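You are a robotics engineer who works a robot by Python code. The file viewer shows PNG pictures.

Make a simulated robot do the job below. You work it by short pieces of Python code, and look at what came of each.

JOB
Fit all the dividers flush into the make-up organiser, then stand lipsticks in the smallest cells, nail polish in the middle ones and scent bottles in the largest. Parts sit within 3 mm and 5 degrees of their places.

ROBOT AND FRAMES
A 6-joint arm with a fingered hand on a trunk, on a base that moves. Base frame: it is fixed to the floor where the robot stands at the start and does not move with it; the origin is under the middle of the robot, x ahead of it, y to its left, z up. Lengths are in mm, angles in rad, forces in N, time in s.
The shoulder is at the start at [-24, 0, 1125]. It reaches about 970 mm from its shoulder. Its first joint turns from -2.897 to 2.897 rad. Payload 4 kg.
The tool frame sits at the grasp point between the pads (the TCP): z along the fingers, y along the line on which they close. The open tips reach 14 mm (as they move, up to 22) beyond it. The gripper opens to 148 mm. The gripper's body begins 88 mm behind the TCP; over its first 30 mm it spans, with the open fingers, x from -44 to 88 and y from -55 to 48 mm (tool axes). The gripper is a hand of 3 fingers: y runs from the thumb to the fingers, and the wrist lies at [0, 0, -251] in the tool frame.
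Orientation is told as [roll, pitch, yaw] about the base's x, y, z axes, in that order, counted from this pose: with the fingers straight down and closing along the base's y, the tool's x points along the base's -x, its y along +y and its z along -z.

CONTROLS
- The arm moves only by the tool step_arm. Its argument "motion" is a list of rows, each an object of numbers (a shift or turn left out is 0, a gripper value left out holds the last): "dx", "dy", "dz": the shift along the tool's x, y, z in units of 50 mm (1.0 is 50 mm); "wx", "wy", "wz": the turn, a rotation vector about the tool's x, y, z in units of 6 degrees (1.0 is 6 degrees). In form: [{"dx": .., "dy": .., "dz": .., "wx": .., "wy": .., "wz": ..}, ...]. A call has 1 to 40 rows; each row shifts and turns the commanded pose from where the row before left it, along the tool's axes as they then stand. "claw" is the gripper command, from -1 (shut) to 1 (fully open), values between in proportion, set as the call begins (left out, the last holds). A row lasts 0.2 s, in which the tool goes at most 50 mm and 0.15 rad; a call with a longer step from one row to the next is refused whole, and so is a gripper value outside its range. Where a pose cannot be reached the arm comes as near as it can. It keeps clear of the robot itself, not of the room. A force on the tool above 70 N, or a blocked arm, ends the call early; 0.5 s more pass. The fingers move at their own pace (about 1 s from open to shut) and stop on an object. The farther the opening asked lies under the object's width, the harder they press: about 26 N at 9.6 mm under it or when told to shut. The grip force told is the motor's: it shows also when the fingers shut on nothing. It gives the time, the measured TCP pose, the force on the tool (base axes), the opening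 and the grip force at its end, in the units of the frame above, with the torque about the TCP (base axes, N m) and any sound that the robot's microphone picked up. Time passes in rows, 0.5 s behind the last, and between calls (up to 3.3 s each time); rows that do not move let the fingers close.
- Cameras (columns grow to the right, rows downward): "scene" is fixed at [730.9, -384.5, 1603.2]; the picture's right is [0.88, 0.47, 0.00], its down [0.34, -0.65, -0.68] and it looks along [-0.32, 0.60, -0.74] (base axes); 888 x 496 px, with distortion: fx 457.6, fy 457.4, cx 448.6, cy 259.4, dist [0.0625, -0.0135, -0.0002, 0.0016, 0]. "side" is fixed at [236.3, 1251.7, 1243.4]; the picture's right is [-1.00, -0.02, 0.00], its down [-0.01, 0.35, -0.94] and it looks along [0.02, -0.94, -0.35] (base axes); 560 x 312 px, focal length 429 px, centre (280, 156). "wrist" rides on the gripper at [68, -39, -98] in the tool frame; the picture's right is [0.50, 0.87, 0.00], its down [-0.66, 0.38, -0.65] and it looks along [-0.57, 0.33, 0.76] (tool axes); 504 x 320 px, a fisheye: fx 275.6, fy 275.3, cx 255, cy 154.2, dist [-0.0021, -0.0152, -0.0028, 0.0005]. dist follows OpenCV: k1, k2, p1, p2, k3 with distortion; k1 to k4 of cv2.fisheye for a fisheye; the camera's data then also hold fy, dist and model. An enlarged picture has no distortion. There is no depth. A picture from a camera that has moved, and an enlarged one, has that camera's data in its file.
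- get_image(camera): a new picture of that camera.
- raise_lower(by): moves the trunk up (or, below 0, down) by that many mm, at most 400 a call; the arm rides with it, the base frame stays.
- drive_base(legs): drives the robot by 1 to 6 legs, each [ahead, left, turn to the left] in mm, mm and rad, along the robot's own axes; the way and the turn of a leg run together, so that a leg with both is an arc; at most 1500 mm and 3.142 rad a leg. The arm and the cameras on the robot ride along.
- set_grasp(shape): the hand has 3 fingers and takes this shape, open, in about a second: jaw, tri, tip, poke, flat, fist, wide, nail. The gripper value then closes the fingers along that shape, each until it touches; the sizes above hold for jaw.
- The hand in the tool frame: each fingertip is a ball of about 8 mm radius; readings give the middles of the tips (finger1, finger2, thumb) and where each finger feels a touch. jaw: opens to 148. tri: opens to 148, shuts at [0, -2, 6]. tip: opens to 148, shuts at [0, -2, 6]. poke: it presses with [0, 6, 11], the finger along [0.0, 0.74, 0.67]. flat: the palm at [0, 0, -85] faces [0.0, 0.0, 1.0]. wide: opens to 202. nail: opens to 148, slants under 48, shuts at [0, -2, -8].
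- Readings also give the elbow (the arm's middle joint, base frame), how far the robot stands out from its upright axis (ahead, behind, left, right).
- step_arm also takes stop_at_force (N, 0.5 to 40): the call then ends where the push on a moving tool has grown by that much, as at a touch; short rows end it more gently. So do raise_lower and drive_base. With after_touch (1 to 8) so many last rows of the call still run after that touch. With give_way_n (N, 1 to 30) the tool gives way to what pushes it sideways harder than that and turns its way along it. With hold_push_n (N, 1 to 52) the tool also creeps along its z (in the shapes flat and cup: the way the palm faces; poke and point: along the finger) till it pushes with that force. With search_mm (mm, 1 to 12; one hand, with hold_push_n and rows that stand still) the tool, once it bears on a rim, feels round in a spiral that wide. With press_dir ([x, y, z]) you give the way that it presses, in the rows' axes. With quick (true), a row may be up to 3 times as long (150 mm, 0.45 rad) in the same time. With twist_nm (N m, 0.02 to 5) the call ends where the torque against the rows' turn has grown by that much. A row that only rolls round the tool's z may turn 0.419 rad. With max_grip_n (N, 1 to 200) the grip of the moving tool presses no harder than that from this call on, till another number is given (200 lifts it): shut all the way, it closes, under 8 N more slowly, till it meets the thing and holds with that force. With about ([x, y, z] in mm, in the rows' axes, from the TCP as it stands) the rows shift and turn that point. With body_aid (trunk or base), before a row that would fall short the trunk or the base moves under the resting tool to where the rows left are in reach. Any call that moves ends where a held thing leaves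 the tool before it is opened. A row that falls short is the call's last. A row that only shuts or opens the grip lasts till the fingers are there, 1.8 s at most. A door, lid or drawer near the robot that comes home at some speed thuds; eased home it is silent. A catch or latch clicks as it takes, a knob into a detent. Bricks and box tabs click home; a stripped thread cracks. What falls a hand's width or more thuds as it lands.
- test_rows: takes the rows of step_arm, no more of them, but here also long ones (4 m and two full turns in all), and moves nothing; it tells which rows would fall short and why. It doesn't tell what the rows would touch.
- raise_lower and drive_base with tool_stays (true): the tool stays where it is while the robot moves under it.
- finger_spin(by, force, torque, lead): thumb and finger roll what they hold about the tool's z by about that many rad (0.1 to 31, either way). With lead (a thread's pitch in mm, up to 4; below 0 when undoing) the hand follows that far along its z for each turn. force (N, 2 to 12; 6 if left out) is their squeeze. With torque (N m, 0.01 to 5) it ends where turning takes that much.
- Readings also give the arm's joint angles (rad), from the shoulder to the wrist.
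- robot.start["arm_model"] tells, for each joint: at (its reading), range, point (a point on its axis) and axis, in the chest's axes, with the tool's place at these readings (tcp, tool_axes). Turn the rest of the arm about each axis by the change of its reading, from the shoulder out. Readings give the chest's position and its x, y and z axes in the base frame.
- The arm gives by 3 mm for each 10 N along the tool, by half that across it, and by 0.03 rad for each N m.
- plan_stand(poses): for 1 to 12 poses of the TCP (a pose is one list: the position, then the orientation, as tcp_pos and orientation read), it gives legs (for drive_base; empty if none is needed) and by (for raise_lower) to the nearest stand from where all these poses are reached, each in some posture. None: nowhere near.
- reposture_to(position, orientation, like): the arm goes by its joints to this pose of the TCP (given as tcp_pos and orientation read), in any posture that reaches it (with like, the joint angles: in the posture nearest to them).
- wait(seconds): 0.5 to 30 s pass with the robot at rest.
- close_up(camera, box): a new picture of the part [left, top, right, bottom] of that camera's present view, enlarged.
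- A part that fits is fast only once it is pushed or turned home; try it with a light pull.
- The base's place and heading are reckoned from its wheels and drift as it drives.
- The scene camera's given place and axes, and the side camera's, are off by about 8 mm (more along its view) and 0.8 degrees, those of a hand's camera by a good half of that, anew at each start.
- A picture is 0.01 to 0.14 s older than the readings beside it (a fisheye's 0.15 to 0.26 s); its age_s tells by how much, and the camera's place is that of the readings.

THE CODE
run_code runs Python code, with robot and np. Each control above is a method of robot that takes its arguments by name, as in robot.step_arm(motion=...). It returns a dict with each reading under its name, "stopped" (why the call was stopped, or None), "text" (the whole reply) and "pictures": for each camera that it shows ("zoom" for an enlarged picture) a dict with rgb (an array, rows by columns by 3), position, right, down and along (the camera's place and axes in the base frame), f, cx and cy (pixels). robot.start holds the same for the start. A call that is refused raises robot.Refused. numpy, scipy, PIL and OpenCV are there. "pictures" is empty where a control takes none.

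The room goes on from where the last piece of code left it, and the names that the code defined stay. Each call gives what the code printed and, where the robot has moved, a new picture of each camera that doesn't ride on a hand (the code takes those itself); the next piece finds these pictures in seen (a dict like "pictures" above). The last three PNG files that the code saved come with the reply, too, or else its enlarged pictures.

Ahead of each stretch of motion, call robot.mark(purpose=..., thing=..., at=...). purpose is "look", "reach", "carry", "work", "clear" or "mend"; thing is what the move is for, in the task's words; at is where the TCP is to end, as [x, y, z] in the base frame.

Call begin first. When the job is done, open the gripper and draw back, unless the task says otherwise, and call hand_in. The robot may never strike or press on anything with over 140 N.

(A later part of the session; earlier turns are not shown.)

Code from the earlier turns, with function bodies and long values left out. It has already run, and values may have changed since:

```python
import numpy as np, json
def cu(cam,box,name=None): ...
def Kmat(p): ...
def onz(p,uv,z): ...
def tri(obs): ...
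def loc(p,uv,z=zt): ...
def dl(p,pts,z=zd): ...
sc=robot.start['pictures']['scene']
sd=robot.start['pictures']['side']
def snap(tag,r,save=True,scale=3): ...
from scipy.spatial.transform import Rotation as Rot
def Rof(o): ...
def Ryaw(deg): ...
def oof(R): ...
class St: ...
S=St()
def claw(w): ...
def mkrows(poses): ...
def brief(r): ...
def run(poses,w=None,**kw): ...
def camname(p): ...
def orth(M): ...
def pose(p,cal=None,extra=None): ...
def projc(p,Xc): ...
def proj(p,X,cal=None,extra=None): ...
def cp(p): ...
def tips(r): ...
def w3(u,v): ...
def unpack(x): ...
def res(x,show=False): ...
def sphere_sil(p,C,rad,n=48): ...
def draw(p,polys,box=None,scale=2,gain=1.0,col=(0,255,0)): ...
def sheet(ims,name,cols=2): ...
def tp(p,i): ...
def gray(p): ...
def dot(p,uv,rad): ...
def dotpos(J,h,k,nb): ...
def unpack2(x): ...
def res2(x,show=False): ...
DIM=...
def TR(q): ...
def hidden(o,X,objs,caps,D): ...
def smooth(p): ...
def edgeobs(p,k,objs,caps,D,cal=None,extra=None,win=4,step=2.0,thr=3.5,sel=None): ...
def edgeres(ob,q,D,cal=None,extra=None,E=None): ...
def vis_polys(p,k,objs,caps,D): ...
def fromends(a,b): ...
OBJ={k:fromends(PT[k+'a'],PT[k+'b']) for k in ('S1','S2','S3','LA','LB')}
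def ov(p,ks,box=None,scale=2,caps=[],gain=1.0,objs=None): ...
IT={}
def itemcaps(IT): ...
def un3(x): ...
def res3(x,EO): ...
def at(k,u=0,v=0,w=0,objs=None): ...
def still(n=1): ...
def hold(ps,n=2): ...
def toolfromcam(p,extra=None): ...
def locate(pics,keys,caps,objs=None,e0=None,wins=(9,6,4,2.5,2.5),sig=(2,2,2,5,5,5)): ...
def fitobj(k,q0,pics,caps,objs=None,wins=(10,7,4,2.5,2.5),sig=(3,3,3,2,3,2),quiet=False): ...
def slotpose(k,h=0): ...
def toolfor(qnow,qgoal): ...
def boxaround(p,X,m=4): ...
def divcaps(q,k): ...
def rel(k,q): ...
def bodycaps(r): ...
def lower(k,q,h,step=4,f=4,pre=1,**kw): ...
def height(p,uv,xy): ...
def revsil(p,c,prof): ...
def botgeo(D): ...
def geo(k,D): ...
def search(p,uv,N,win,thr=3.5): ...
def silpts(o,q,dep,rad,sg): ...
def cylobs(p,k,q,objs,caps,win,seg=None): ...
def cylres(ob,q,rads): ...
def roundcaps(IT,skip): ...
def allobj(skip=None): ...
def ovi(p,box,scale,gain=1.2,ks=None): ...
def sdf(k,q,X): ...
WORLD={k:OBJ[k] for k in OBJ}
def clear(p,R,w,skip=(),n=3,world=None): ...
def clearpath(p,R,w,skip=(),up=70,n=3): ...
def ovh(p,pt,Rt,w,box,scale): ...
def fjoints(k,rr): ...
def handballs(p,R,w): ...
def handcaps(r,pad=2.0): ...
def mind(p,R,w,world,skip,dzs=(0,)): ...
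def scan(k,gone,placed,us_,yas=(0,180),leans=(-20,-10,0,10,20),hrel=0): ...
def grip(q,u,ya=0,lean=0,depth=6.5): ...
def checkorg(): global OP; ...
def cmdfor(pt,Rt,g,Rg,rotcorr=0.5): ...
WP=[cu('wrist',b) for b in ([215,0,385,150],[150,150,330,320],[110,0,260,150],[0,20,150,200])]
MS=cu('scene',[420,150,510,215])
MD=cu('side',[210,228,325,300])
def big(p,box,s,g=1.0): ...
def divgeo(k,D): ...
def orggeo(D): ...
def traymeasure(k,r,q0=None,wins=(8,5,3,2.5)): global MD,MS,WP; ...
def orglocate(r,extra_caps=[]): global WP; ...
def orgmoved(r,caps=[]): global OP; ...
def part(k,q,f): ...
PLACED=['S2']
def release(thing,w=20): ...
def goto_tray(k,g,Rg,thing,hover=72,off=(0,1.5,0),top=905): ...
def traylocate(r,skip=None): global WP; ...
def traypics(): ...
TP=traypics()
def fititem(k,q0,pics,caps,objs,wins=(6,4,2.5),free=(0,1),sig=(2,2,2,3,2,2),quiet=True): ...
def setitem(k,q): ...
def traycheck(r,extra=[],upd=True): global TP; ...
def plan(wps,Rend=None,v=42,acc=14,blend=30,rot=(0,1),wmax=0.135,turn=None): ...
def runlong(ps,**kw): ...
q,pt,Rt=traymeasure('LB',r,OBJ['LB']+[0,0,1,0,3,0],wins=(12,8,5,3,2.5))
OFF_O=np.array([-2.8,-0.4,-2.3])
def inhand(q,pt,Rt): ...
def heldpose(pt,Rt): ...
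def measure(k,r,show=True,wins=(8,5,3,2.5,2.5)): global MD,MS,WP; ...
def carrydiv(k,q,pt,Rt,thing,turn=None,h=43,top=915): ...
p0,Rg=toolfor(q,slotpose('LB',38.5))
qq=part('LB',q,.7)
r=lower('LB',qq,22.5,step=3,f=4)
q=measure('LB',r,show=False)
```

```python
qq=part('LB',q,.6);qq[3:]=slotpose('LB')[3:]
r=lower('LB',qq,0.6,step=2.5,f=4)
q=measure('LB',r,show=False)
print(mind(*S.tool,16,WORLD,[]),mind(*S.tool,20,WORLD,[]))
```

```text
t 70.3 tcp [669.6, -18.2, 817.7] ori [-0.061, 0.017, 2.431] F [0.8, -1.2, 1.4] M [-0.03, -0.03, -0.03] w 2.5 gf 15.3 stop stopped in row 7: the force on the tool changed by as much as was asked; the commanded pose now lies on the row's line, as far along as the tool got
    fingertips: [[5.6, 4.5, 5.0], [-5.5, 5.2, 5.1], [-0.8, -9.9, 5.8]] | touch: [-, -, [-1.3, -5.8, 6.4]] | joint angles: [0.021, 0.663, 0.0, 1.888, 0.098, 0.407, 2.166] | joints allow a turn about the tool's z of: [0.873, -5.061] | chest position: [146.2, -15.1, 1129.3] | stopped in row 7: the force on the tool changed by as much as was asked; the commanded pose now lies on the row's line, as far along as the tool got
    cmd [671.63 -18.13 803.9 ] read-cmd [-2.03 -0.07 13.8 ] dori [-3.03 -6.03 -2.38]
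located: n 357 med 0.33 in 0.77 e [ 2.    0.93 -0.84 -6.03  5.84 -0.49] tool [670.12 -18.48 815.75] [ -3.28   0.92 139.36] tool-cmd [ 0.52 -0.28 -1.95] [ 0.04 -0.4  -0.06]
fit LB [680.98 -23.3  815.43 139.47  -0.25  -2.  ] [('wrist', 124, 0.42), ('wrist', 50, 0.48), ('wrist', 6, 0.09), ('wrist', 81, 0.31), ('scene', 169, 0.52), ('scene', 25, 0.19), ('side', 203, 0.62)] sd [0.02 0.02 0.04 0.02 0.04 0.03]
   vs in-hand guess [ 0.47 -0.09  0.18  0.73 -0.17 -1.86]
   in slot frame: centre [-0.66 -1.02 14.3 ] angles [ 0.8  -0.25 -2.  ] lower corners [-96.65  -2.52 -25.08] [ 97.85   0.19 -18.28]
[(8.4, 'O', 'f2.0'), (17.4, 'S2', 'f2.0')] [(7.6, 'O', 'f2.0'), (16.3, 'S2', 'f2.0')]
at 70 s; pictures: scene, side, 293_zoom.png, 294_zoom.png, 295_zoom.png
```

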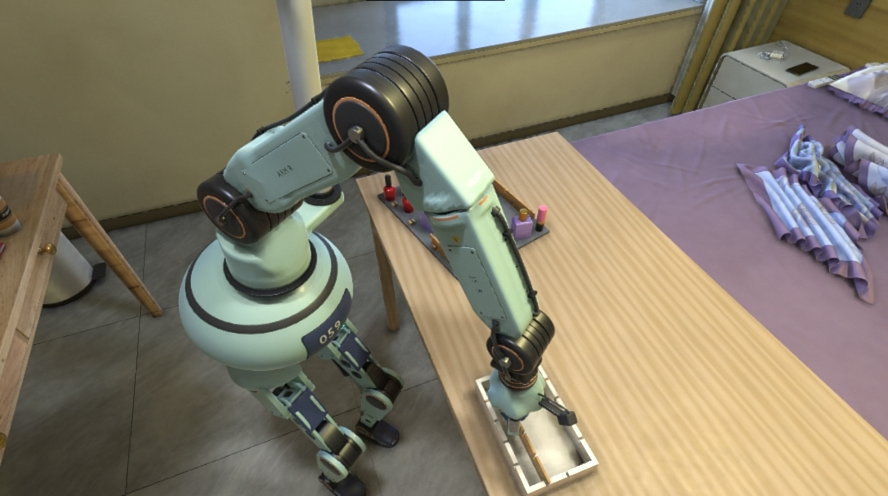

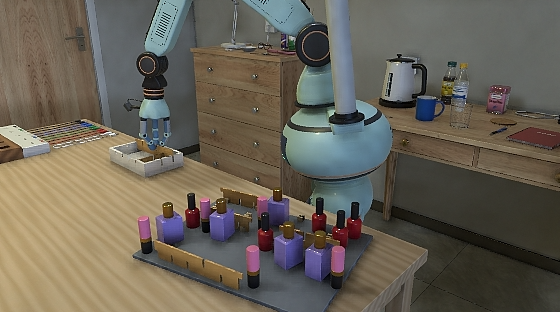

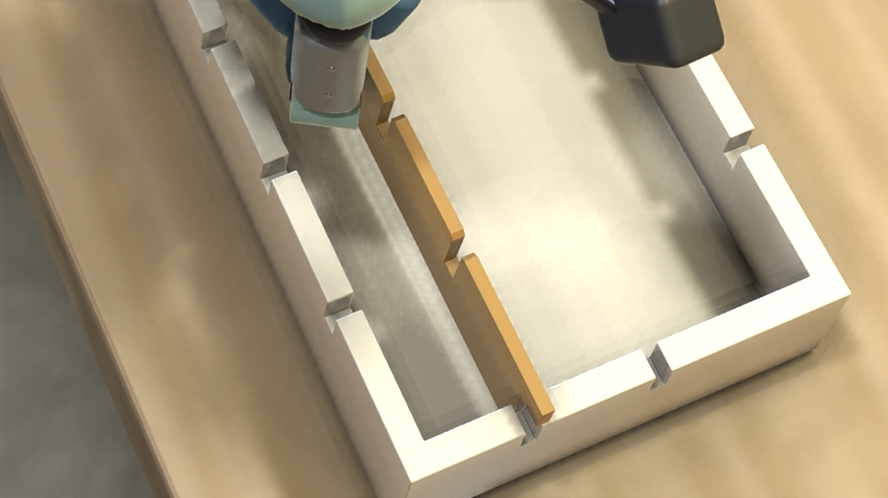

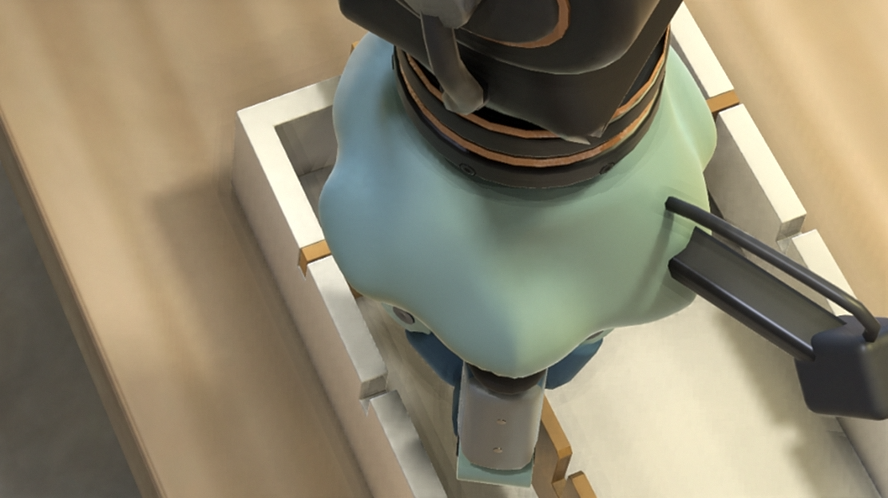

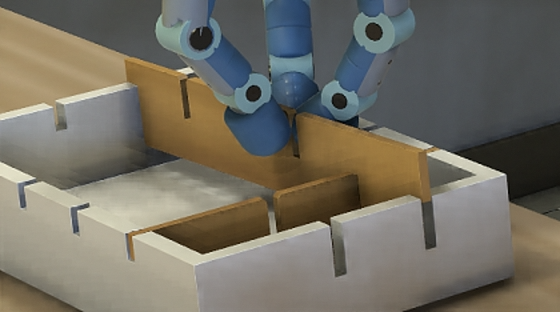

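```python
S.p=S.tool[0].copy()
qq=q.copy();c,R=TR(slotpose('LB'))
# leave the turn about the upright to spring back: take the error at the grip only
gl=(S.tool[0]-q[:3])@TR(q)[1];qq[3]=slotpose('LB')[3]+0.3;qq[:3]=S.tool[0]-TR(qq)[1]@gl
goal=slotpose('LB',20.5);goal[:3]+=R[:,1]*0.15
p0,Rg=toolfor(qq,goal);print(p0-S.p,np.degrees(oof(Rg)-oof(S.R)))
robot.mark(purpose='mend',thing='long divider with three notches up',at=p0.tolist())
r=run(hold(plan([p0],Rg,v=2.2,acc=3),2))
q=measure('LB',r)
oo={j:OBJ[j] for j in ['O']};oo['LB']=q;hc=handcaps(r)+bodycaps(r)
q2=fitobj('S2',OBJ['S2'],OP+[MD],[hc]*4,oo,wins=(4,2.5));rel('S2',q2)
```

```text
[-1.21 -0.29  5.82] [ 0.27  2.   -0.28]
t 71.4 tcp [666.0, -16.7, 821.5] ori [-0.056, 0.052, 2.424] F [-0.2, 0.2, 0.1] M [-0.01, 0.0, 0.0] w 2.5 gf 15.0 stop None
    mean force: [-0.16, -0.12, -0.12] | fingertips: [[5.6, 4.5, 5.0], [-5.5, 5.2, 5.1], [-0.8, -9.9, 5.8]] | touch: [-, -, [0.3, -4.7, 5.8]] | joint angles: [0.007, 0.641, 0.0, 1.922, 0.023, 0.372, 2.257] | joints allow a turn about the tool's z of: [0.698, -5.236] | chest position: [146.2, -14.9, 1129.3]
    cmd [668.92 -18.77 821.57] read-cmd [-2.92  2.07 -0.07] dori [-2.76 -5.94 -4.41]
located: n 369 med 0.34 in 0.77 e [ 1.43  2.06 -0.26 -5.84  3.86 -1.16] tool [667.56 -17.68 821.7 ] [ -3.05   3.1  138.88] tool-cmd [-1.36  1.09  0.13] [-0.   -0.22 -0.26]
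fit LB [678.1  -22.64 821.55 138.42  -0.11   1.76] [('wrist', 127, 0.16), ('wrist', 41, 0.43), ('wrist', 6, 0.22), ('wrist', 88, 0.2), ('scene', 182, 0.21), ('scene', 29, 0.24), ('side', 178, 0.19)] sd [0.02 0.02 0.03 0.01 0.03 0.02]
   vs in-hand guess [-0.28 -0.05 -0.24 -0.56 -0.09  1.58]
   in slot frame: centre [ 1.94  0.39 20.43] angles [-0.25 -0.11  1.76] lower corners [-96.43   0.75 -12.58] [ 98.11  -0.1  -18.54]
fit S2 [654.8   38.56 800.98  48.48  -0.12   0.07] [('scene', 23, 0.49), ('side', 112, 0.14), ('side', 111, 0.17)] sd [0.05 0.08 0.04 0.06 0.31 0.05]
   in slot frame: centre [-0.25 -0.15 -0.15] angles [-0.19 -0.12  0.07] lower corners [-58.09  -0.03 -36.07] [ 57.49  -0.42 -36.22]
at 71 s; pictures: scene, side, ov.png
```

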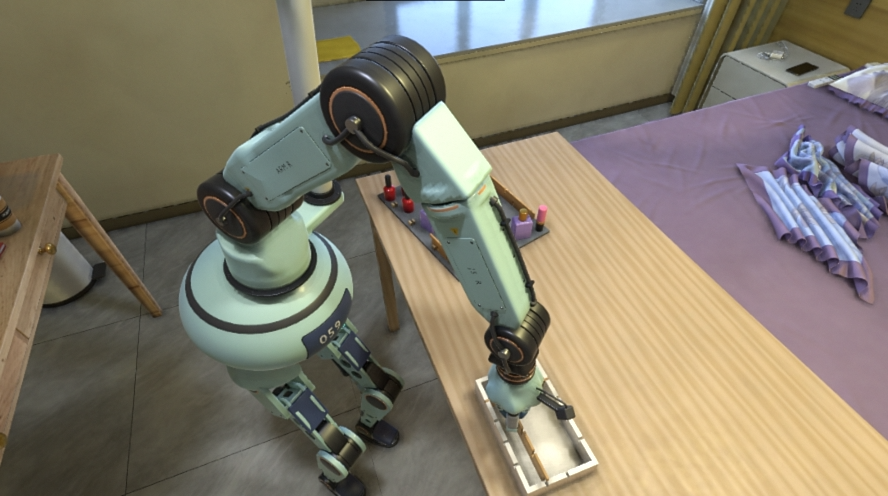

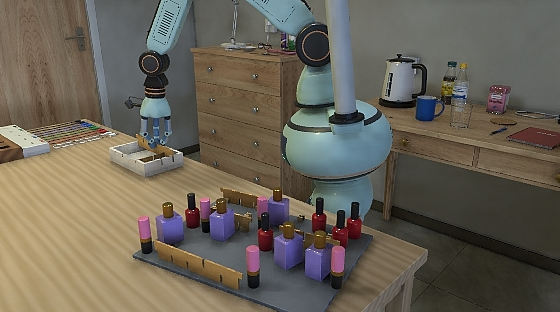

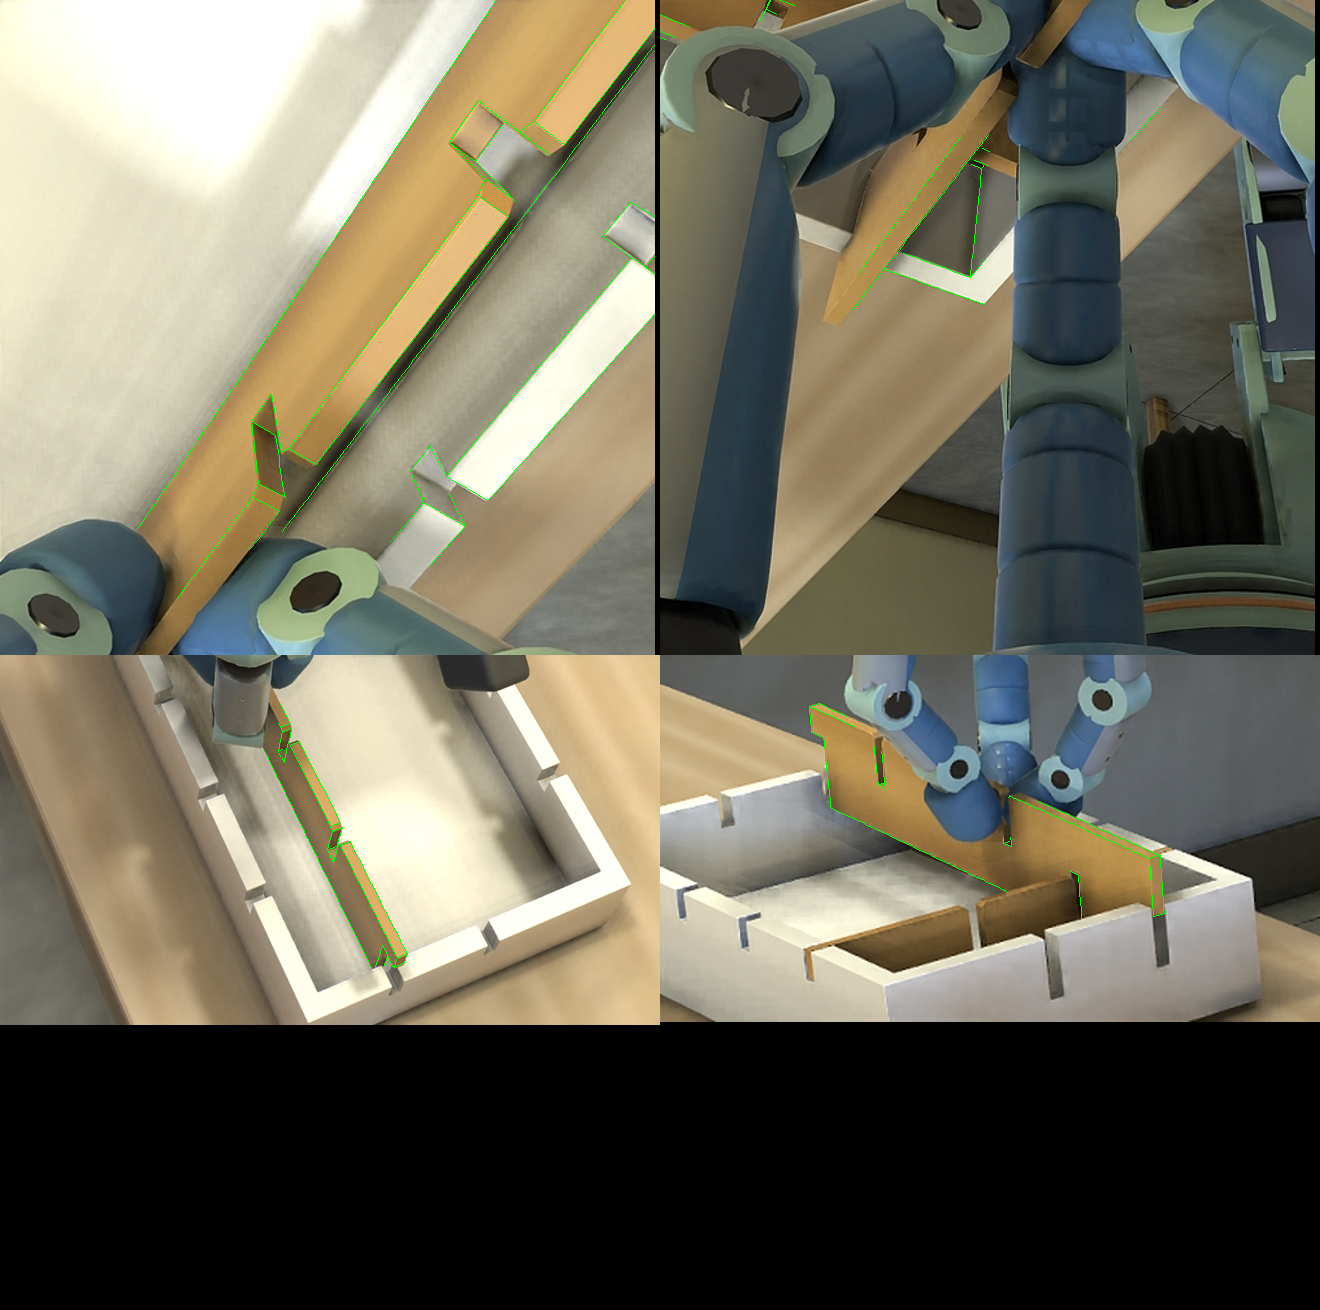

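```python
goal=slotpose('LB',18.6);goal[:3]+=R[:,1]*0.2+R[:,0]*0.3
p0,Rg=toolfor(q,goal);print(p0-S.p,np.degrees(oof(Rg)-oof(S.R)))
r=run(hold(plan([p0],Rg,v=1.2,acc=3),2),stop_at_force=4)
q=measure('LB',r,show=False)
```

```text
[ 1.34 -0.98 -1.53] [ 0.09 -1.76  0.25]
t 72.4 tcp [669.2, -20.1, 820.6] ori [-0.056, 0.029, 2.425] F [0.1, 0.3, 0.5] M [0.05, 0.0, 0.01] w 2.5 gf 14.8 stop None
    mean force: [-0.34, -0.03, -0.28] | fingertips: [[5.6, 4.5, 5.0], [-5.5, 5.2, 5.1], [-0.8, -9.9, 5.8]] | touch: [-, -, [0.4, -4.7, 5.5]] | joint angles: [0.017, 0.653, 0.0, 1.895, 0.07, 0.405, 2.199] | joints allow a turn about the tool's z of: [0.698, -5.236] | chest position: [146.2, -14.9, 1129.3]
    cmd [670.26 -19.76 820.04] read-cmd [-1.06 -0.34  0.56] dori [-4.33  1.72 -7.85]
located: n 338 med 0.34 in 0.78 e [ 2.52  1.07 -0.35 -5.33  3.31  1.18] tool [669.25 -19.09 819.54] [ -3.03   1.55 139.19] tool-cmd [-1.01  0.66 -0.5 ] [-0.07 -0.01 -0.2 ]
fit LB [679.85 -23.93 819.28 138.69  -0.04   0.23] [('wrist', 125, 0.18), ('wrist', 37, 0.41), ('wrist', 5, 0.11), ('wrist', 88, 0.19), ('scene', 175, 0.2), ('scene', 22, 0.3), ('side', 196, 0.19)] sd [0.02 0.02 0.03 0.01 0.03 0.02]
   vs in-hand guess [ 0.04  0.05  0.19 -0.04  0.04  0.03]
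   in slot frame: centre [-0.23  0.2  18.15] angles [ 0.02 -0.04  0.23] lower corners [-97.7    0.14 -17.45] [ 96.94   0.21 -18.24]
at 72 s; pictures: scene, side, 317_zoom.png, 318_zoom.png, 319_zoom.png
```

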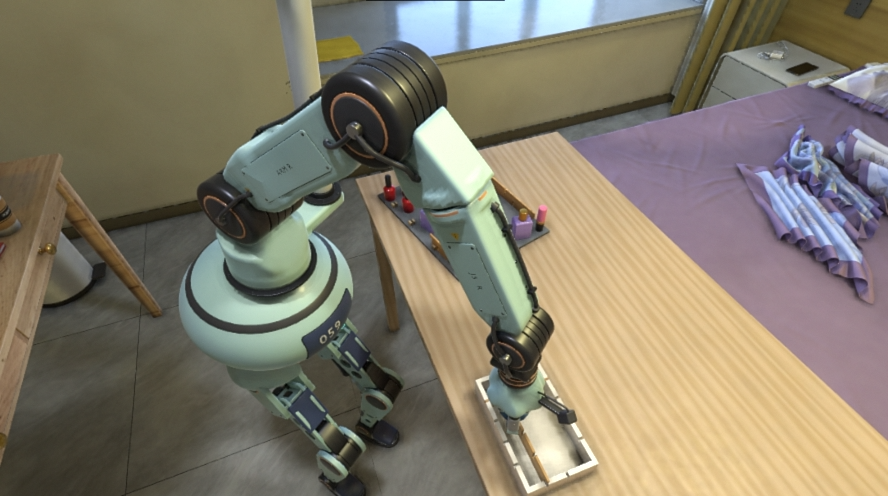

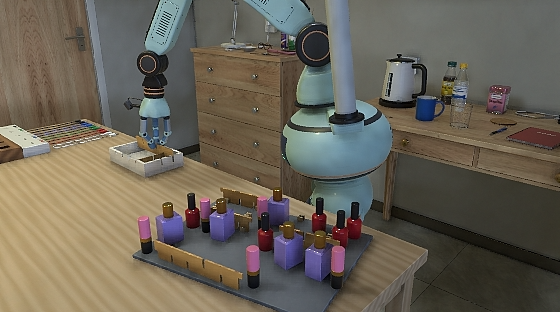

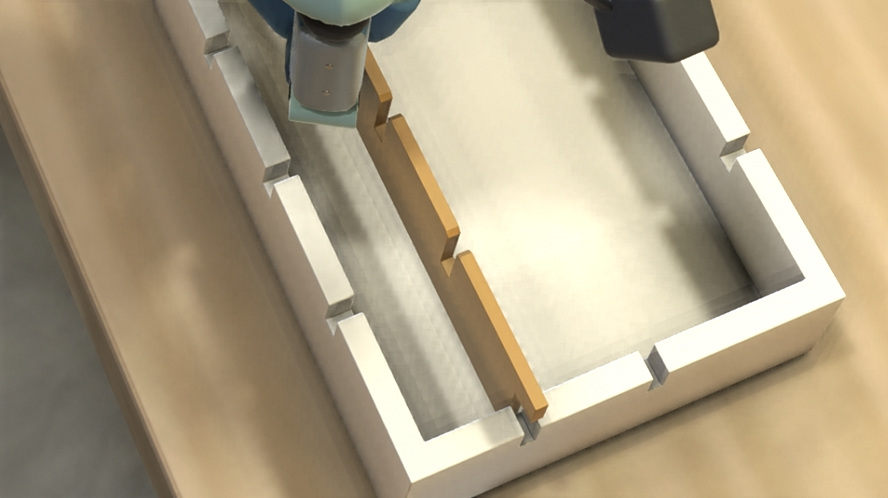

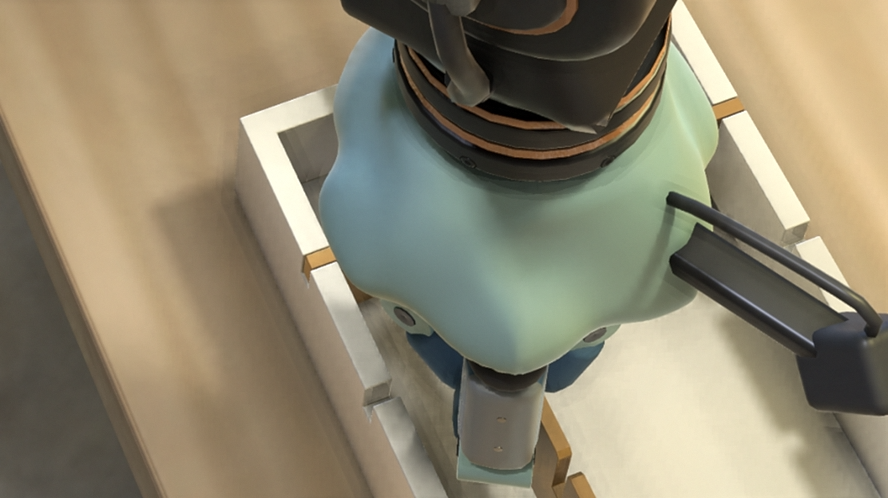

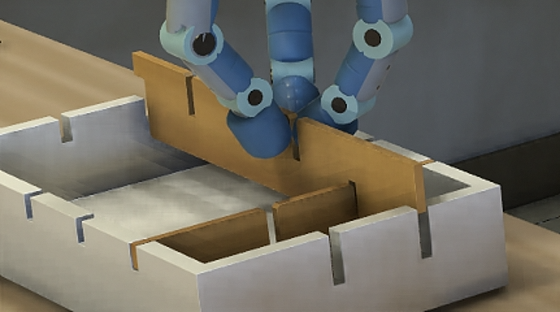

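```python
def down(d,step=2,f=5,n_hold=2,**kw):
    n=max(1,int(np.ceil(d/step)));p0=S.p.copy()
    return run(hold([(p0-[0,0,d*(i+1)/n],S.R) for i in range(n)],n_hold),stop_at_force=f,**kw)
robot.mark(purpose='carry',thing='long divider with three notches up',at=(S.p-[0,0,18]).tolist())
r=down(6.3,1.6)
q=measure('LB',r,show=False)
```

```text
t 73.8 tcp [668.3, -20.1, 815.2] ori [-0.056, 0.029, 2.425] F [-0.8, 1.3, 0.1] M [-0.01, 0.04, 0.01] w 2.5 gf 14.5 stop None
    mean force: [-0.83, 1.5, 0.43] | fingertips: [[5.6, 4.5, 5.0], [-6.0, 4.2, 4.7], [-0.8, -9.9, 5.8]] | touch: [-, -, [0.1, -5.0, 6.3]] | joint angles: [0.019, 0.665, 0.0, 1.894, 0.073, 0.396, 2.196] | joints allow a turn about the tool's z of: [0.698, -5.236] | chest position: [146.0, -14.8, 1129.3]
    cmd [670.26 -19.76 813.74] read-cmd [-1.96 -0.34  1.46] dori [-4.33  1.72 -7.85]
located: n 339 med 0.34 in 0.81 e [ 1.53  1.9  -0.22 -6.94  3.3  -0.06] tool [669.38 -19.65 814.76] [ -3.06   1.55 139.21] tool-cmd [-0.88  0.1   1.02] [-0.1  -0.02 -0.18]
fit LB [679.82 -24.33 814.43 138.64  -0.17  -0.03] [('wrist', 136, 0.21), ('wrist', 30, 0.38), ('wrist', 4, 1.4), ('wrist', 95, 0.3), ('scene', 169, 0.17), ('scene', 27, 0.21), ('side', 184, 0.22)] sd [0.02 0.02 0.03 0.02 0.03 0.02]
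   vs in-hand guess [-0.16  0.16 -0.07 -0.08 -0.1  -0.26]
   in slot frame: centre [-0.47  0.52 13.3 ] angles [-0.04 -0.17 -0.03] lower corners [-97.77   0.47 -22.75] [ 96.87   0.35 -22.64]
at 74 s; pictures: scene, side, 329_zoom.png, 330_zoom.png, 331_zoom.png
```

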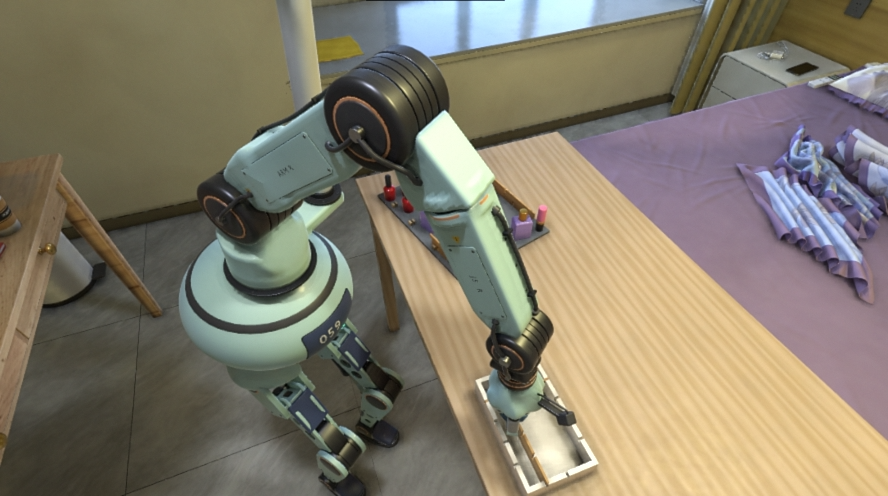

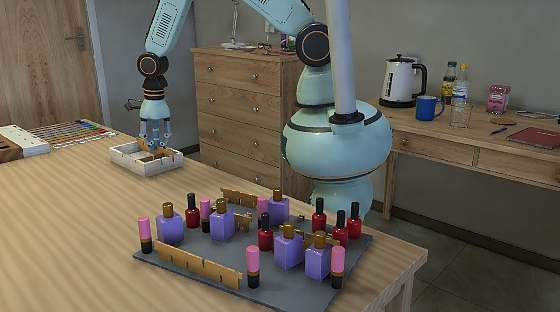

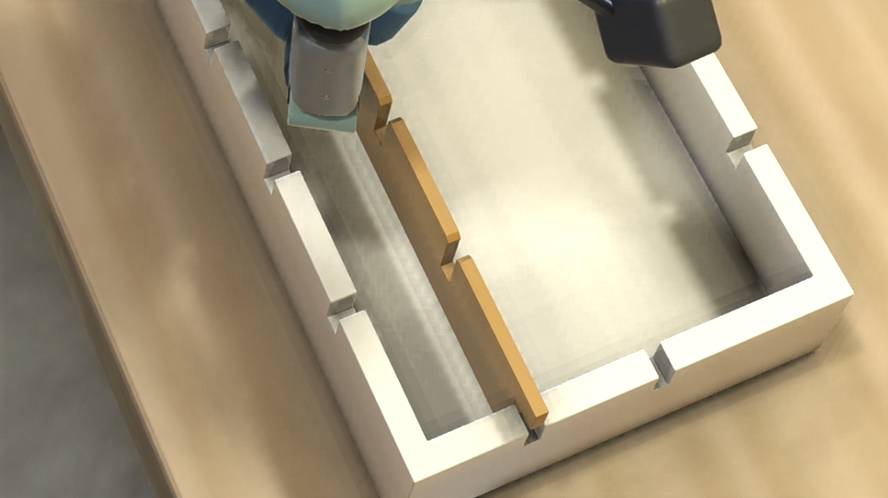

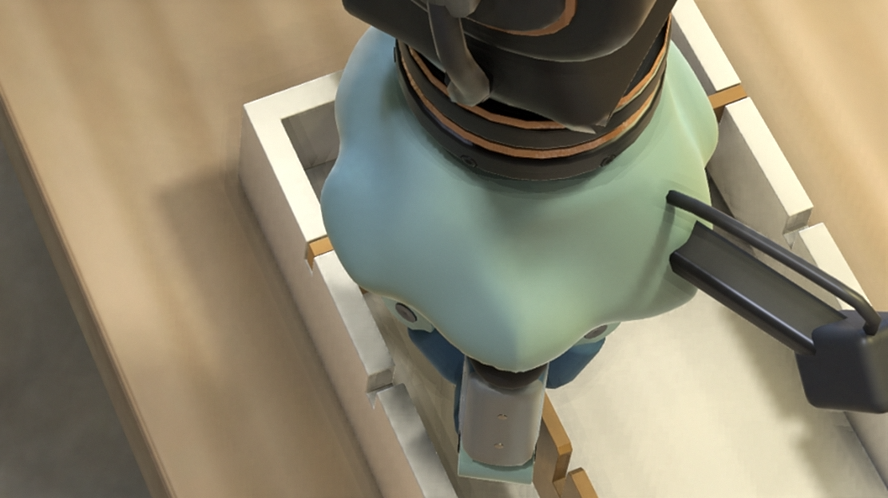

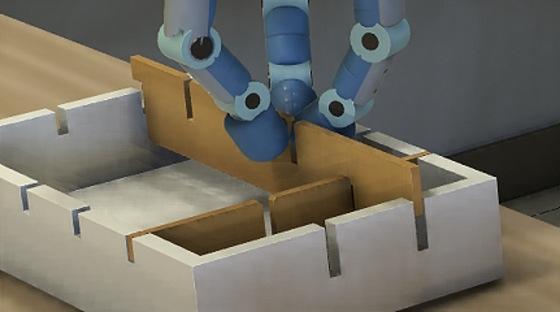

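```python
p0=S.p+[-0.05,0.55,0]
r=run(hold([(p0,S.R)]+[(p0-[0,0,d],S.R) for d in (1.5,3,4.5,6.5,8.5,10.5,12.3)],2),stop_at_force=5)
q=measure('LB',r,show=False)
print(mind(*S.tool,16,WORLD,[]),mind(*S.tool,20,WORLD,[]))
```

```text
t 76.0 tcp [668.8, -18.2, 806.0] ori [-0.056, 0.029, 2.425] F [0.7, -0.3, -0.3] M [0.02, 0.01, 0.01] w 2.7 gf 15.6 stop stopped in row 8: the force on the tool changed by as much as was asked; the commanded pose now lies on the row's line, as far along as the tool got
    fingertips: [[5.6, 4.5, 5.0], [-5.3, 4.9, 5.1], [-0.8, -9.9, 5.8]] | touch: [-, -, [-0.1, -5.3, 6.2]] | joint angles: [0.016, 0.686, 0.0, 1.89, 0.073, 0.377, 2.197] | joints allow a turn about the tool's z of: [0.698, -5.236] | chest position: [146.1, -15.0, 1129.3] | stopped in row 8: the force on the tool changed by as much as was asked; the commanded pose now lies on the row's line, as far along as the tool got
    cmd [670.21 -19.21 801.44] read-cmd [-1.41  1.01  4.56] dori [-4.33  1.72 -7.85]
located: n 391 med 0.42 in 0.78 e [ 2.21  0.91 -0.6  -6.01  2.3   0.67] tool [669.34 -18.37 805.08] [ -3.04   1.63 139.29] tool-cmd [ 0.54 -0.17 -0.92] [-0.08  0.07 -0.11]
fit LB [679.58 -23.09 804.66 138.71   0.04   0.73] [('wrist', 125, 0.19), ('wrist', 37, 0.19), ('wrist', 5, 0.13), ('wrist', 91, 0.46), ('scene', 161, 0.26), ('scene', 23, 0.45), ('side', 176, 0.56)] sd [0.02 0.02 0.03 0.02 0.03 0.03]
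   vs in-hand guess [-0.2  -0.05 -0.1   0.    0.19  0.68]
   in slot frame: centre [ 0.53 -0.25  3.54] angles [0.04 0.04 0.73] lower corners [-97.24  -0.3  -31.21] [ 97.38  -0.16 -33.7 ]
[(1.7, 'O', 'f2.0'), (10.4, 'S2', 'f2.0')] [(0.9, 'O', 'f2.0'), (8.9, 'S2', 'f2.0')]
at 76 s; pictures: scene, side, 341_zoom.png, 342_zoom.png, 343_zoom.png
```

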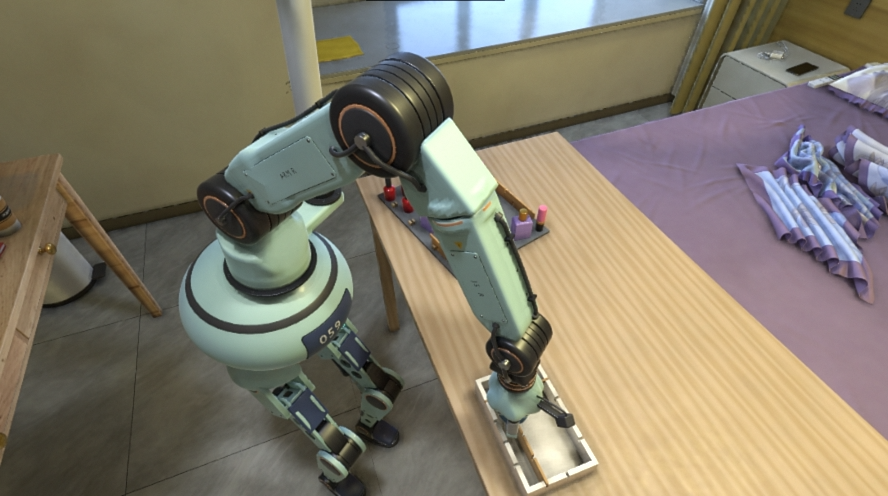

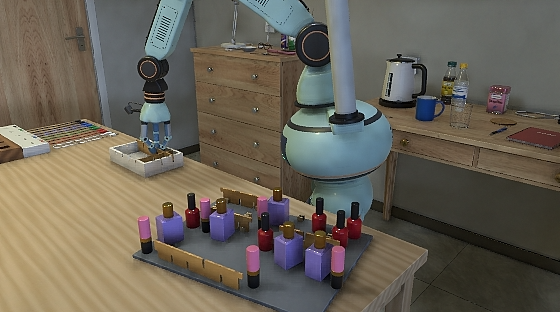

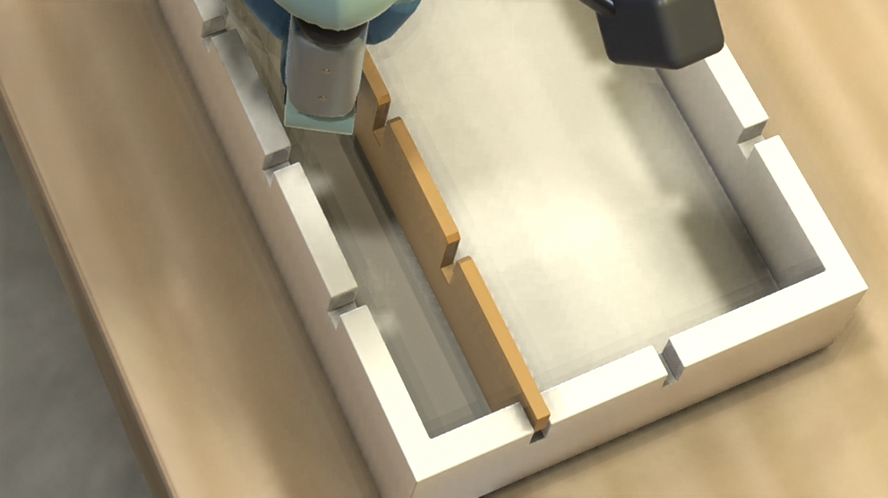

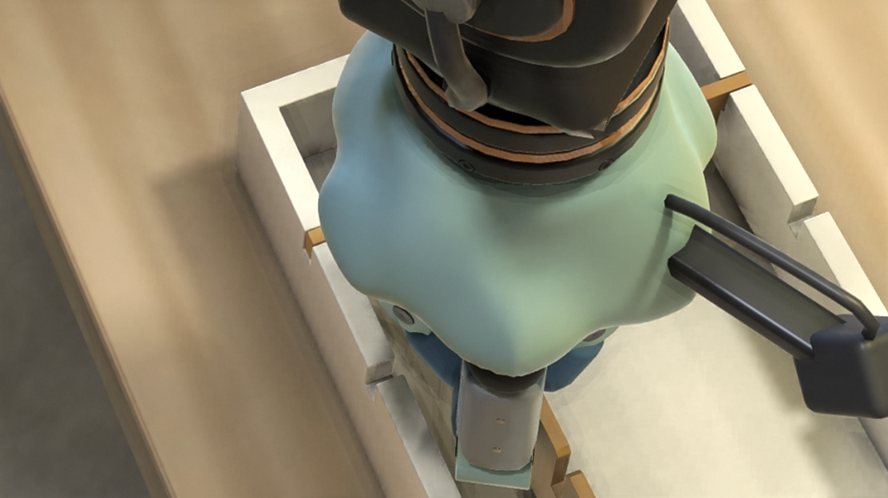

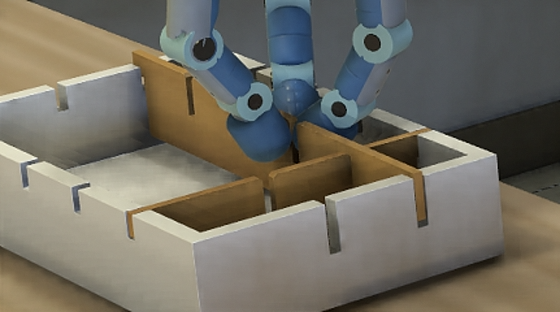

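```python
S.p=S.tool[0].copy()
r=release('long divider with three notches up',16)
S.inh=None
def seated(k,r,h=0):
    global WP,MS,MD
    hc=handcaps(r);qg=slotpose(k,h);orgmoved(r,divcaps(qg,k));oo={j:OBJ[j] for j in ['O']+PLACED if j!=k}
    q=fitobj(k,qg,OP,[hc+bodycaps(r)]*3,oo,wins=(8,5,3,2.5));rel(k,q);return q
q=seated('LB',r,1)
a=cu('side',[105,135,190,182])
```

```text
t 77.2 tcp [667.8, -19.6, 806.1] ori [-0.056, 0.029, 2.425] F [1.0, 0.6, 0.4] M [-0.03, -0.01, -0.02] w 16.8 gf 0.0 stop None
    mean force: [-0.29, -0.05, -0.05] | fingertips: [[14.0, 8.2, 6.8], [-13.3, 8.5, 6.0], [0.2, -15.3, 6.1]] | joint angles: [0.017, 0.686, 0.0, 1.888, 0.073, 0.379, 2.197] | joints allow a turn about the tool's z of: [0.698, -5.236] | chest position: [146.2, -14.9, 1129.3]
    cmd [669.34 -18.37 805.08] read-cmd [-1.54 -1.23  1.02] dori [-4.33  1.72 -7.85]
fit LB [679.96 -23.75 801.17 138.7    0.25  -0.01] [('scene', 3, 0.19), ('scene', 160, 0.2), ('side', 198, 0.11)] sd [0.03 0.04 0.04 0.03 0.07 0.03]
   in slot frame: centre [-0.19 -0.01  0.04] angles [ 0.02  0.25 -0.01] lower corners [-97.5    0.11 -35.98] [ 97.13   0.19 -35.94]
at 77 s; pictures: scene, side, 347_zoom.png, 348_zoom.png, 349_zoom.png
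```

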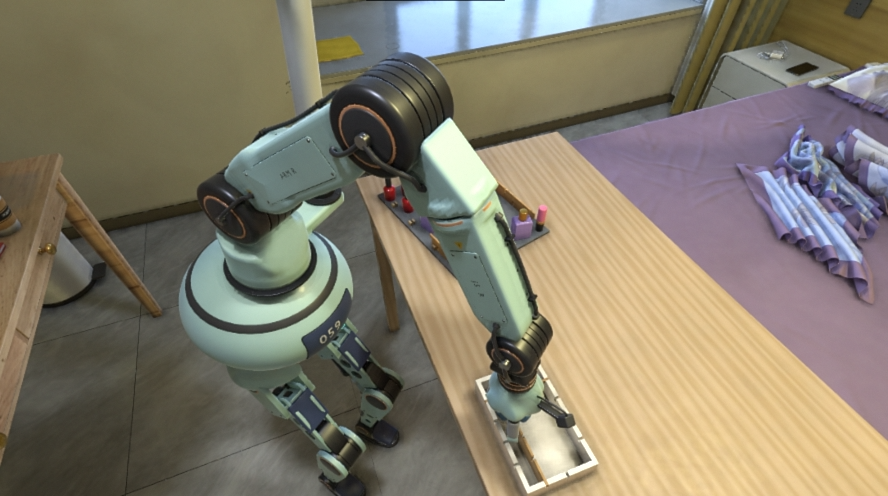

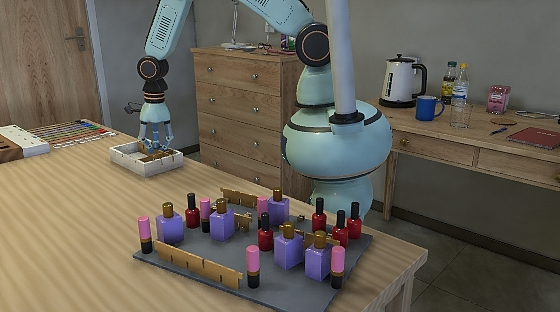

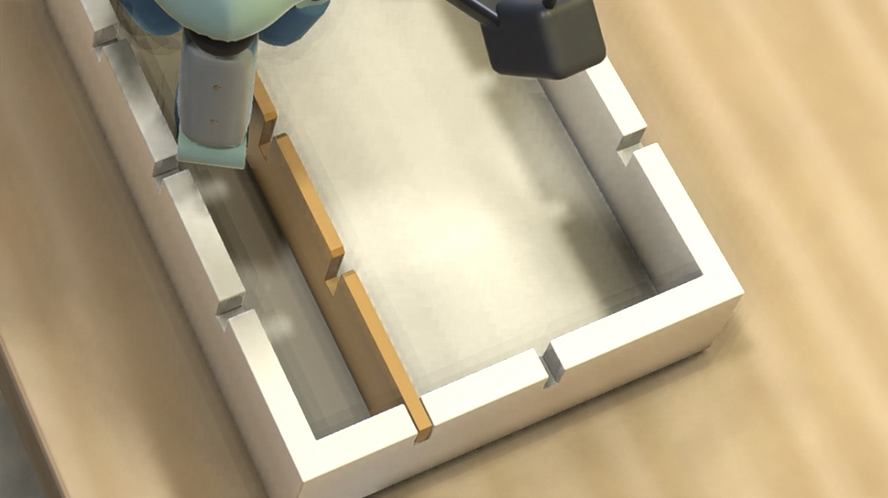

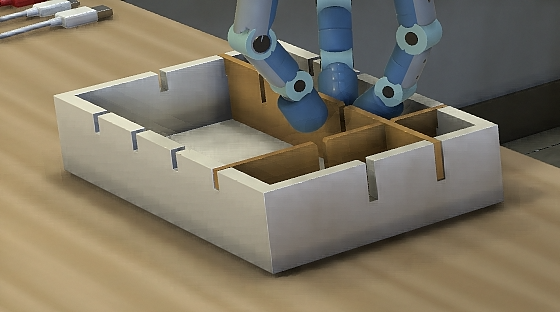

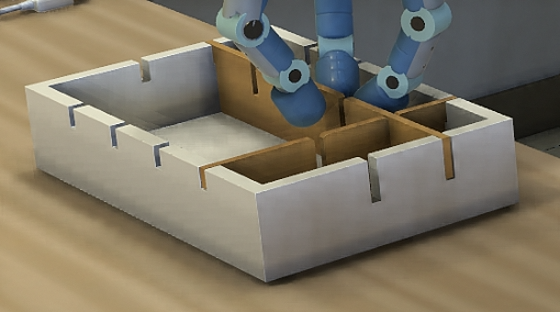

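```python
OBJ['LB']=q.copy();WORLD['LB']=OBJ['LB'];PLACED.append('LB')
def grip(q,u,ya=0,lean=0,depth=6.5,roll=0):
    """lean > 0 tips the hand toward +u, roll > 0 toward -v"""
    c,R=TR(q);Rl=Rot.from_euler('yx',np.radians([lean,roll])).as_matrix()@Ryaw(ya)
    return c+R@(np.array([u,0,-depth])-Rl@[0,-3.5,8]),R@Rl
def minda(p,R,w,world,skip,ds=(0,8,16,24,34,46),along=True):
    X,rad,nm=handballs(p,R,w);ax=-R[:,2] if along else np.array([0,0,1.]);X=np.concatenate([X+ax*z for z in ds]);rad=np.tile(rad,len(ds));nm=nm*len(ds);o=[]
    for k,q in world.items():
        if k in skip or np.linalg.norm(q[:2]-p[:2])>(200 if k in ('O','LA','LB') else 135): continue
        d=sdf(k,q,X)-rad;o.append((round(float(d.min()),1),k,nm[d.argmin()]))
    return sorted(o) or [(99,'','')]
import itertools
def scan2(k,world,placed,us_,yas,leans,rolls,hrel=4,top=4):
    W2_={j:slotpose(j) for j in placed};W2_['O']=OBJ['O']
    for ya in yas:
      for ro in rolls:
        o=[]
        for u,ln in itertools.product(us_,leans):
            G=grip(OBJ[k],u,ya,ln,6,ro);a=max((minda(*G,20,world,[k],along=al)[0]+(al,) for al in (True,False)));b=mind(*grip(slotpose(k,hrel),u,ya,ln,6),14,W2_,[])[0];o.append((min(a[0],b[0]+3),ya,ro,u,ln,a,b))
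        o.sort(reverse=True)
        for q in o[:top]: print(k,q)
scan2('S4',WORLD,['S2','LB'],range(16,30,2),(0,),(-20,-15,-10,-5,0),(0,))
scan2('S3',WORLD,['S2','LB','S4'],range(-4,32,2),(180,),(-25,-20,-15,-10,-5,0,5),(0,6,12,18),top=2)
Wn={k:v for k,v in WORLD.items() if k!='B2'}
print('without B2');scan2('S3',Wn,['S2','LB','S4'],range(-6,32,2),(0,180),(-25,-20,-15,-10,0),(0,6),top=2)
```

```text
S4 (8.0, 0, 0, 18, -10, (8.0, 'B5', 'f1.m', True), (8.8, 'LB', 'f1.0'))
S4 (7.4, 0, 0, 20, -10, (7.4, 'N2', 'f2.m', True), (10.2, 'S2', 'f1.0'))
S4 (7.4, 0, 0, 16, -10, (7.4, 'B5', 'f1.m', True), (6.9, 'LB', 'f1.0'))
S4 (7.0, 0, 0, 26, -15, (7.0, 'N2', 'f2.m', True), (8.1, 'O', 'f2.0'))
S3 (-2.0, 180, 0, 12, -10, (-2.0, 'B2', 'th.1', False), (3.4, 'LB', 'f2.0'))
S3 (-2.3, 180, 0, 10, -5, (-2.3, 'L1', 'th.m', False), (4.1, 'LB', 'f2.0'))
S3 (-1.1, 180, 6, 16, -15, (-1.1, 'L1', 'th.m', False), (4.9, 'LB', 'f2.1'))
S3 (-1.8, 180, 6, 12, -10, (-1.8, 'B2', 'th.1', False), (3.4, 'LB', 'f2.0'))
S3 (0.1, 180, 12, 16, -15, (0.1, 'B2', 'th.m', False), (4.9, 'LB', 'f2.1'))
S3 (-0.1, 180, 12, 20, -20, (-0.1, 'L1', 'th.m', False), (5.3, 'LB', 'f2.1'))
S3 (2.3, 180, 18, 20, -20, (2.3, 'B2', 'th.m', True), (5.3, 'LB', 'f2.1'))
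S3 (1.7, 180, 18, 18, -15, (1.7, 'L1', 'th.1', True), (6.6, 'LB', 'f2.1'))
without B2
S3 (3.7, 0, 0, 28, -25, (3.7, 'N1', 'f2.1', False), (7.5, 'LB', 'f1.1'))
S3 (3.2, 0, 0, 26, -25, (3.2, 'L1', 'f2.1', False), (6.1, 'LB', 'f1.1'))
S3 (6.8, 0, 6, 22, -20, (6.8, 'L1', 'f2.1', False), (6.8, 'LB', 'f1.1'))
S3 (6.2, 0, 6, 18, -15, (6.2, 'L1', 'f2.0', False), (6.6, 'LB', 'f1.1'))
S3 (3.3, 180, 0, 8, -10, (3.4, 'L1', 'th.1', True), (0.3, 'LB', 'f2.0'))
S3 (2.8, 180, 0, 10, -15, (3.8, 'L1', 'th.1', True), (-0.2, 'LB', 'f2.0'))
S3 (3.3, 180, 6, 14, -20, (3.3, 'L1', 'th.1', True), (1.0, 'LB', 'f2.1'))
S3 (3.1, 180, 6, 8, -10, (3.1, 'L1', 'th.m', True), (0.3, 'LB', 'f2.0'))
at 77 s; pictures: none, as the robot has not moved
```

```python
def goto_tray(g,Rg,thing,hover=72,off=(-0.3,2.0,0),top=905,turn=None,w=None,along=True,lift0=22):
    ax=-Rg[:,2] if along else np.array([0,0,1.]);hv=g-off+ax*hover
    ps=hold(plan([[S.p[0],S.p[1],top],hv+ax*max(25,top-hv[2]),hv],Rg,rot=(lift0,20),blend=(max(10,top-S.p[2]-lift0),22),turn=turn,wmax=.145,acc=11),3)
    robot.mark(purpose='reach',thing=thing,at=g.tolist())
    return runlong(ps,**({} if w is None else dict(w=w)))
# my running command: carry the arm's usual offset at the organiser over again
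S.p=S.tool[0]-np.array([-2.0,-0.3,-1.0])
g,Rg=grip(OBJ['S4'],19,0,-10,7)
r=goto_tray(g,Rg,'short divider with one notch up and one down',turn=194)
pt,Rt=traylocate(r);traycheck(r,WP);checkorg()
q=fitobj('S4',OBJ['S4'],WP[:2]+[TP[2]],[handcaps(r)+bodycaps(r)+roundcaps(IT,None)]*3,allobj('S4'),wins=(4,2.5));print(q-OBJ['S4'])
print(minda(g,Rg,23,WORLD,['S4'])[:4])
W_=snap('S4',r)
```

```text
Traceback (most recent call last):
  File "code66", line 9, in <module>
    r=goto_tray(g,Rg,'short divider with one notch up and one down',turn=194)
  File "code66", line 5, in goto_tray
    return runlong(ps,**({} if w is None else dict(w=w)))
  File "code54", line 22, in runlong
    t=robot.test_rows(motion=mkrows(ps[:40]))['text'];assert t.startswith('every row'),t
                                                             ~~~~~~~~~~~~^^^^^^^^^^^^^
AssertionError: would fall short: row 26, 27, 28, 29, 30 (row 26: the arm would meet the robot's body; short by 14.0 mm and 0.052 rad; no clear posture reaches the last pose from here; it does with the base -100.0 mm ahead and 0.0 to the left; it does with the tool turned by [-0.227, 0.122, -0.052] rad about the base axes; with body_aid the robot looks for a place from which the rows are in reach)
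fingertips at the last pose, as now bent (base frame): [[203.0, 506.0, 867.0], [227.0, 494.0, 872.0], [204.0, 479.0, 869.0]]
at 77 s; pictures: scene, side
```

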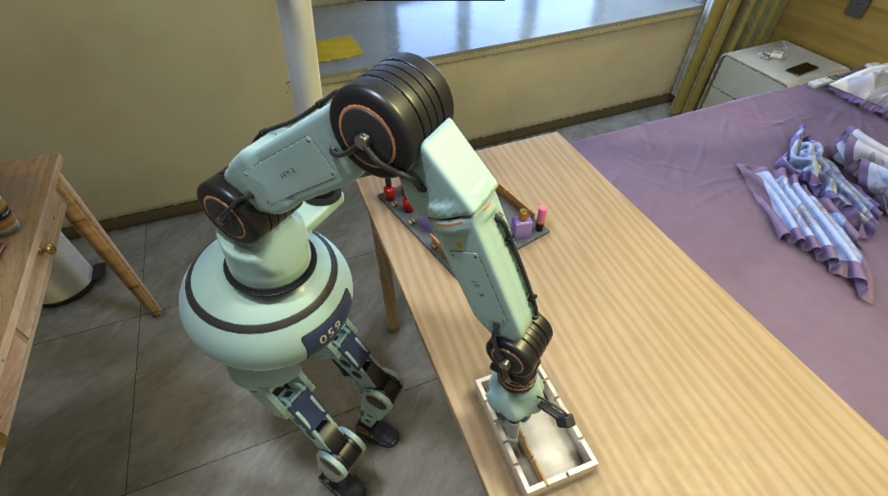

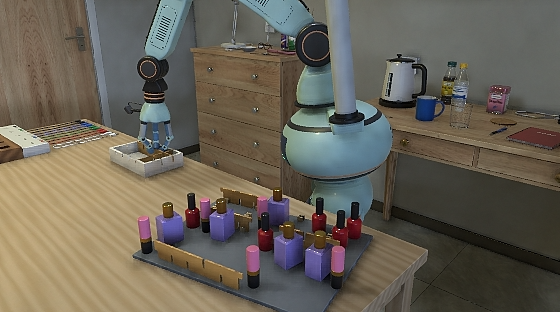

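```python
def testpose(p,R,turn=None):
    ps=plan([S.p+[0,0,100],p+[0,0,60],p],R,v=45,acc=30,turn=turn,wmax=.145);ps=ps[::max(1,len(ps)//12)]+[ps[-1]]
    return robot.test_rows(motion=mkrows(ps))['text'].split('\n')[0][:230]
for k in ('N3','N4','N5','L5','B5','B4','B3'): print(k,testpose(IT[k],Ryaw(-60),160))
for ln in (0,-10): print('S4',ln,testpose(*grip(OBJ['S4'],19,0,ln,7),194))
PS=[list(map(float,IT[k]+[0,0,dz]))+[0,0,-.5] for k in ('N5','N3','L2','L5') for dz in (0,80)]+[list(map(float,grip(OBJ['S4'],19,0,-10,7)[0]+[-12,6,dz]))+list(map(float,oof(Rg))) for dz in (0,100)]+[[790.,-28,830,0,0,-1.],[790.,-28,900,0,0,-1.]]
print(robot.plan_stand(poses=PS)['text'])
print('desk corners',onz(cp(sc),[(60,155),(0,430)],750))
a=cu('scene',[150,0,450,496])
```

```text
N3 would fall short: row 10, 11, 12, 13, 14 (row 10: the arm would meet the robot's body; short by 18.0 mm and 0.07 rad; no clear posture reaches the last pose from here; it does with the base -71.0 mm ahead and 71.0 to the left; it 
N4 would fall short: row 11, 12, 13, 14 (row 11: the arm would meet the robot's body; short by 83.0 mm and 0.262 rad; no clear posture reaches the last pose from here; it does with the base 100.0 mm ahead and 0.0 to the left; it does
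N5 would fall short: row 9, 10, 11, 12, 13, 14 (row 9: the arm would meet the robot's body; short by 69.0 mm and 0.244 rad; no clear posture reaches the last pose from here; it does with the base -71.0 mm ahead and -71.0 to the left;
L5 would fall short: row 11, 12, 13, 14, 15 (row 11: the arm would meet the robot's body; short by 8.0 mm and 0.017 rad; another posture of the arm reaches the last pose; with body_aid the robot looks for a place from which the rows 
B5 would fall short: row 11, 12, 13, 14, 15 (row 11: the arm would meet the robot's body; short by 20.0 mm and 0.07 rad; another posture of the arm reaches the last pose; with body_aid the robot looks for a place from which the rows 
B4 every row is in reach
B3 every row is in reach
S4 0 every row is in reach
S4 -10 would fall short: row 13 (row 13: the arm would meet the robot's body; short by 21.0 mm and 0.07 rad; another posture of the arm reaches the last pose; with body_aid the robot looks for a place from which the rows are in reach)
legs: [[0.0, 75.0, 0.0], [0.0, 0.0, 0.524]]
by: 0.0
desk corners [[-934.53  151.67  750.  ]
 [-175.44 -445.71  750.  ]]
at 77 s; pictures: scene, side, 363_zoom.png
```

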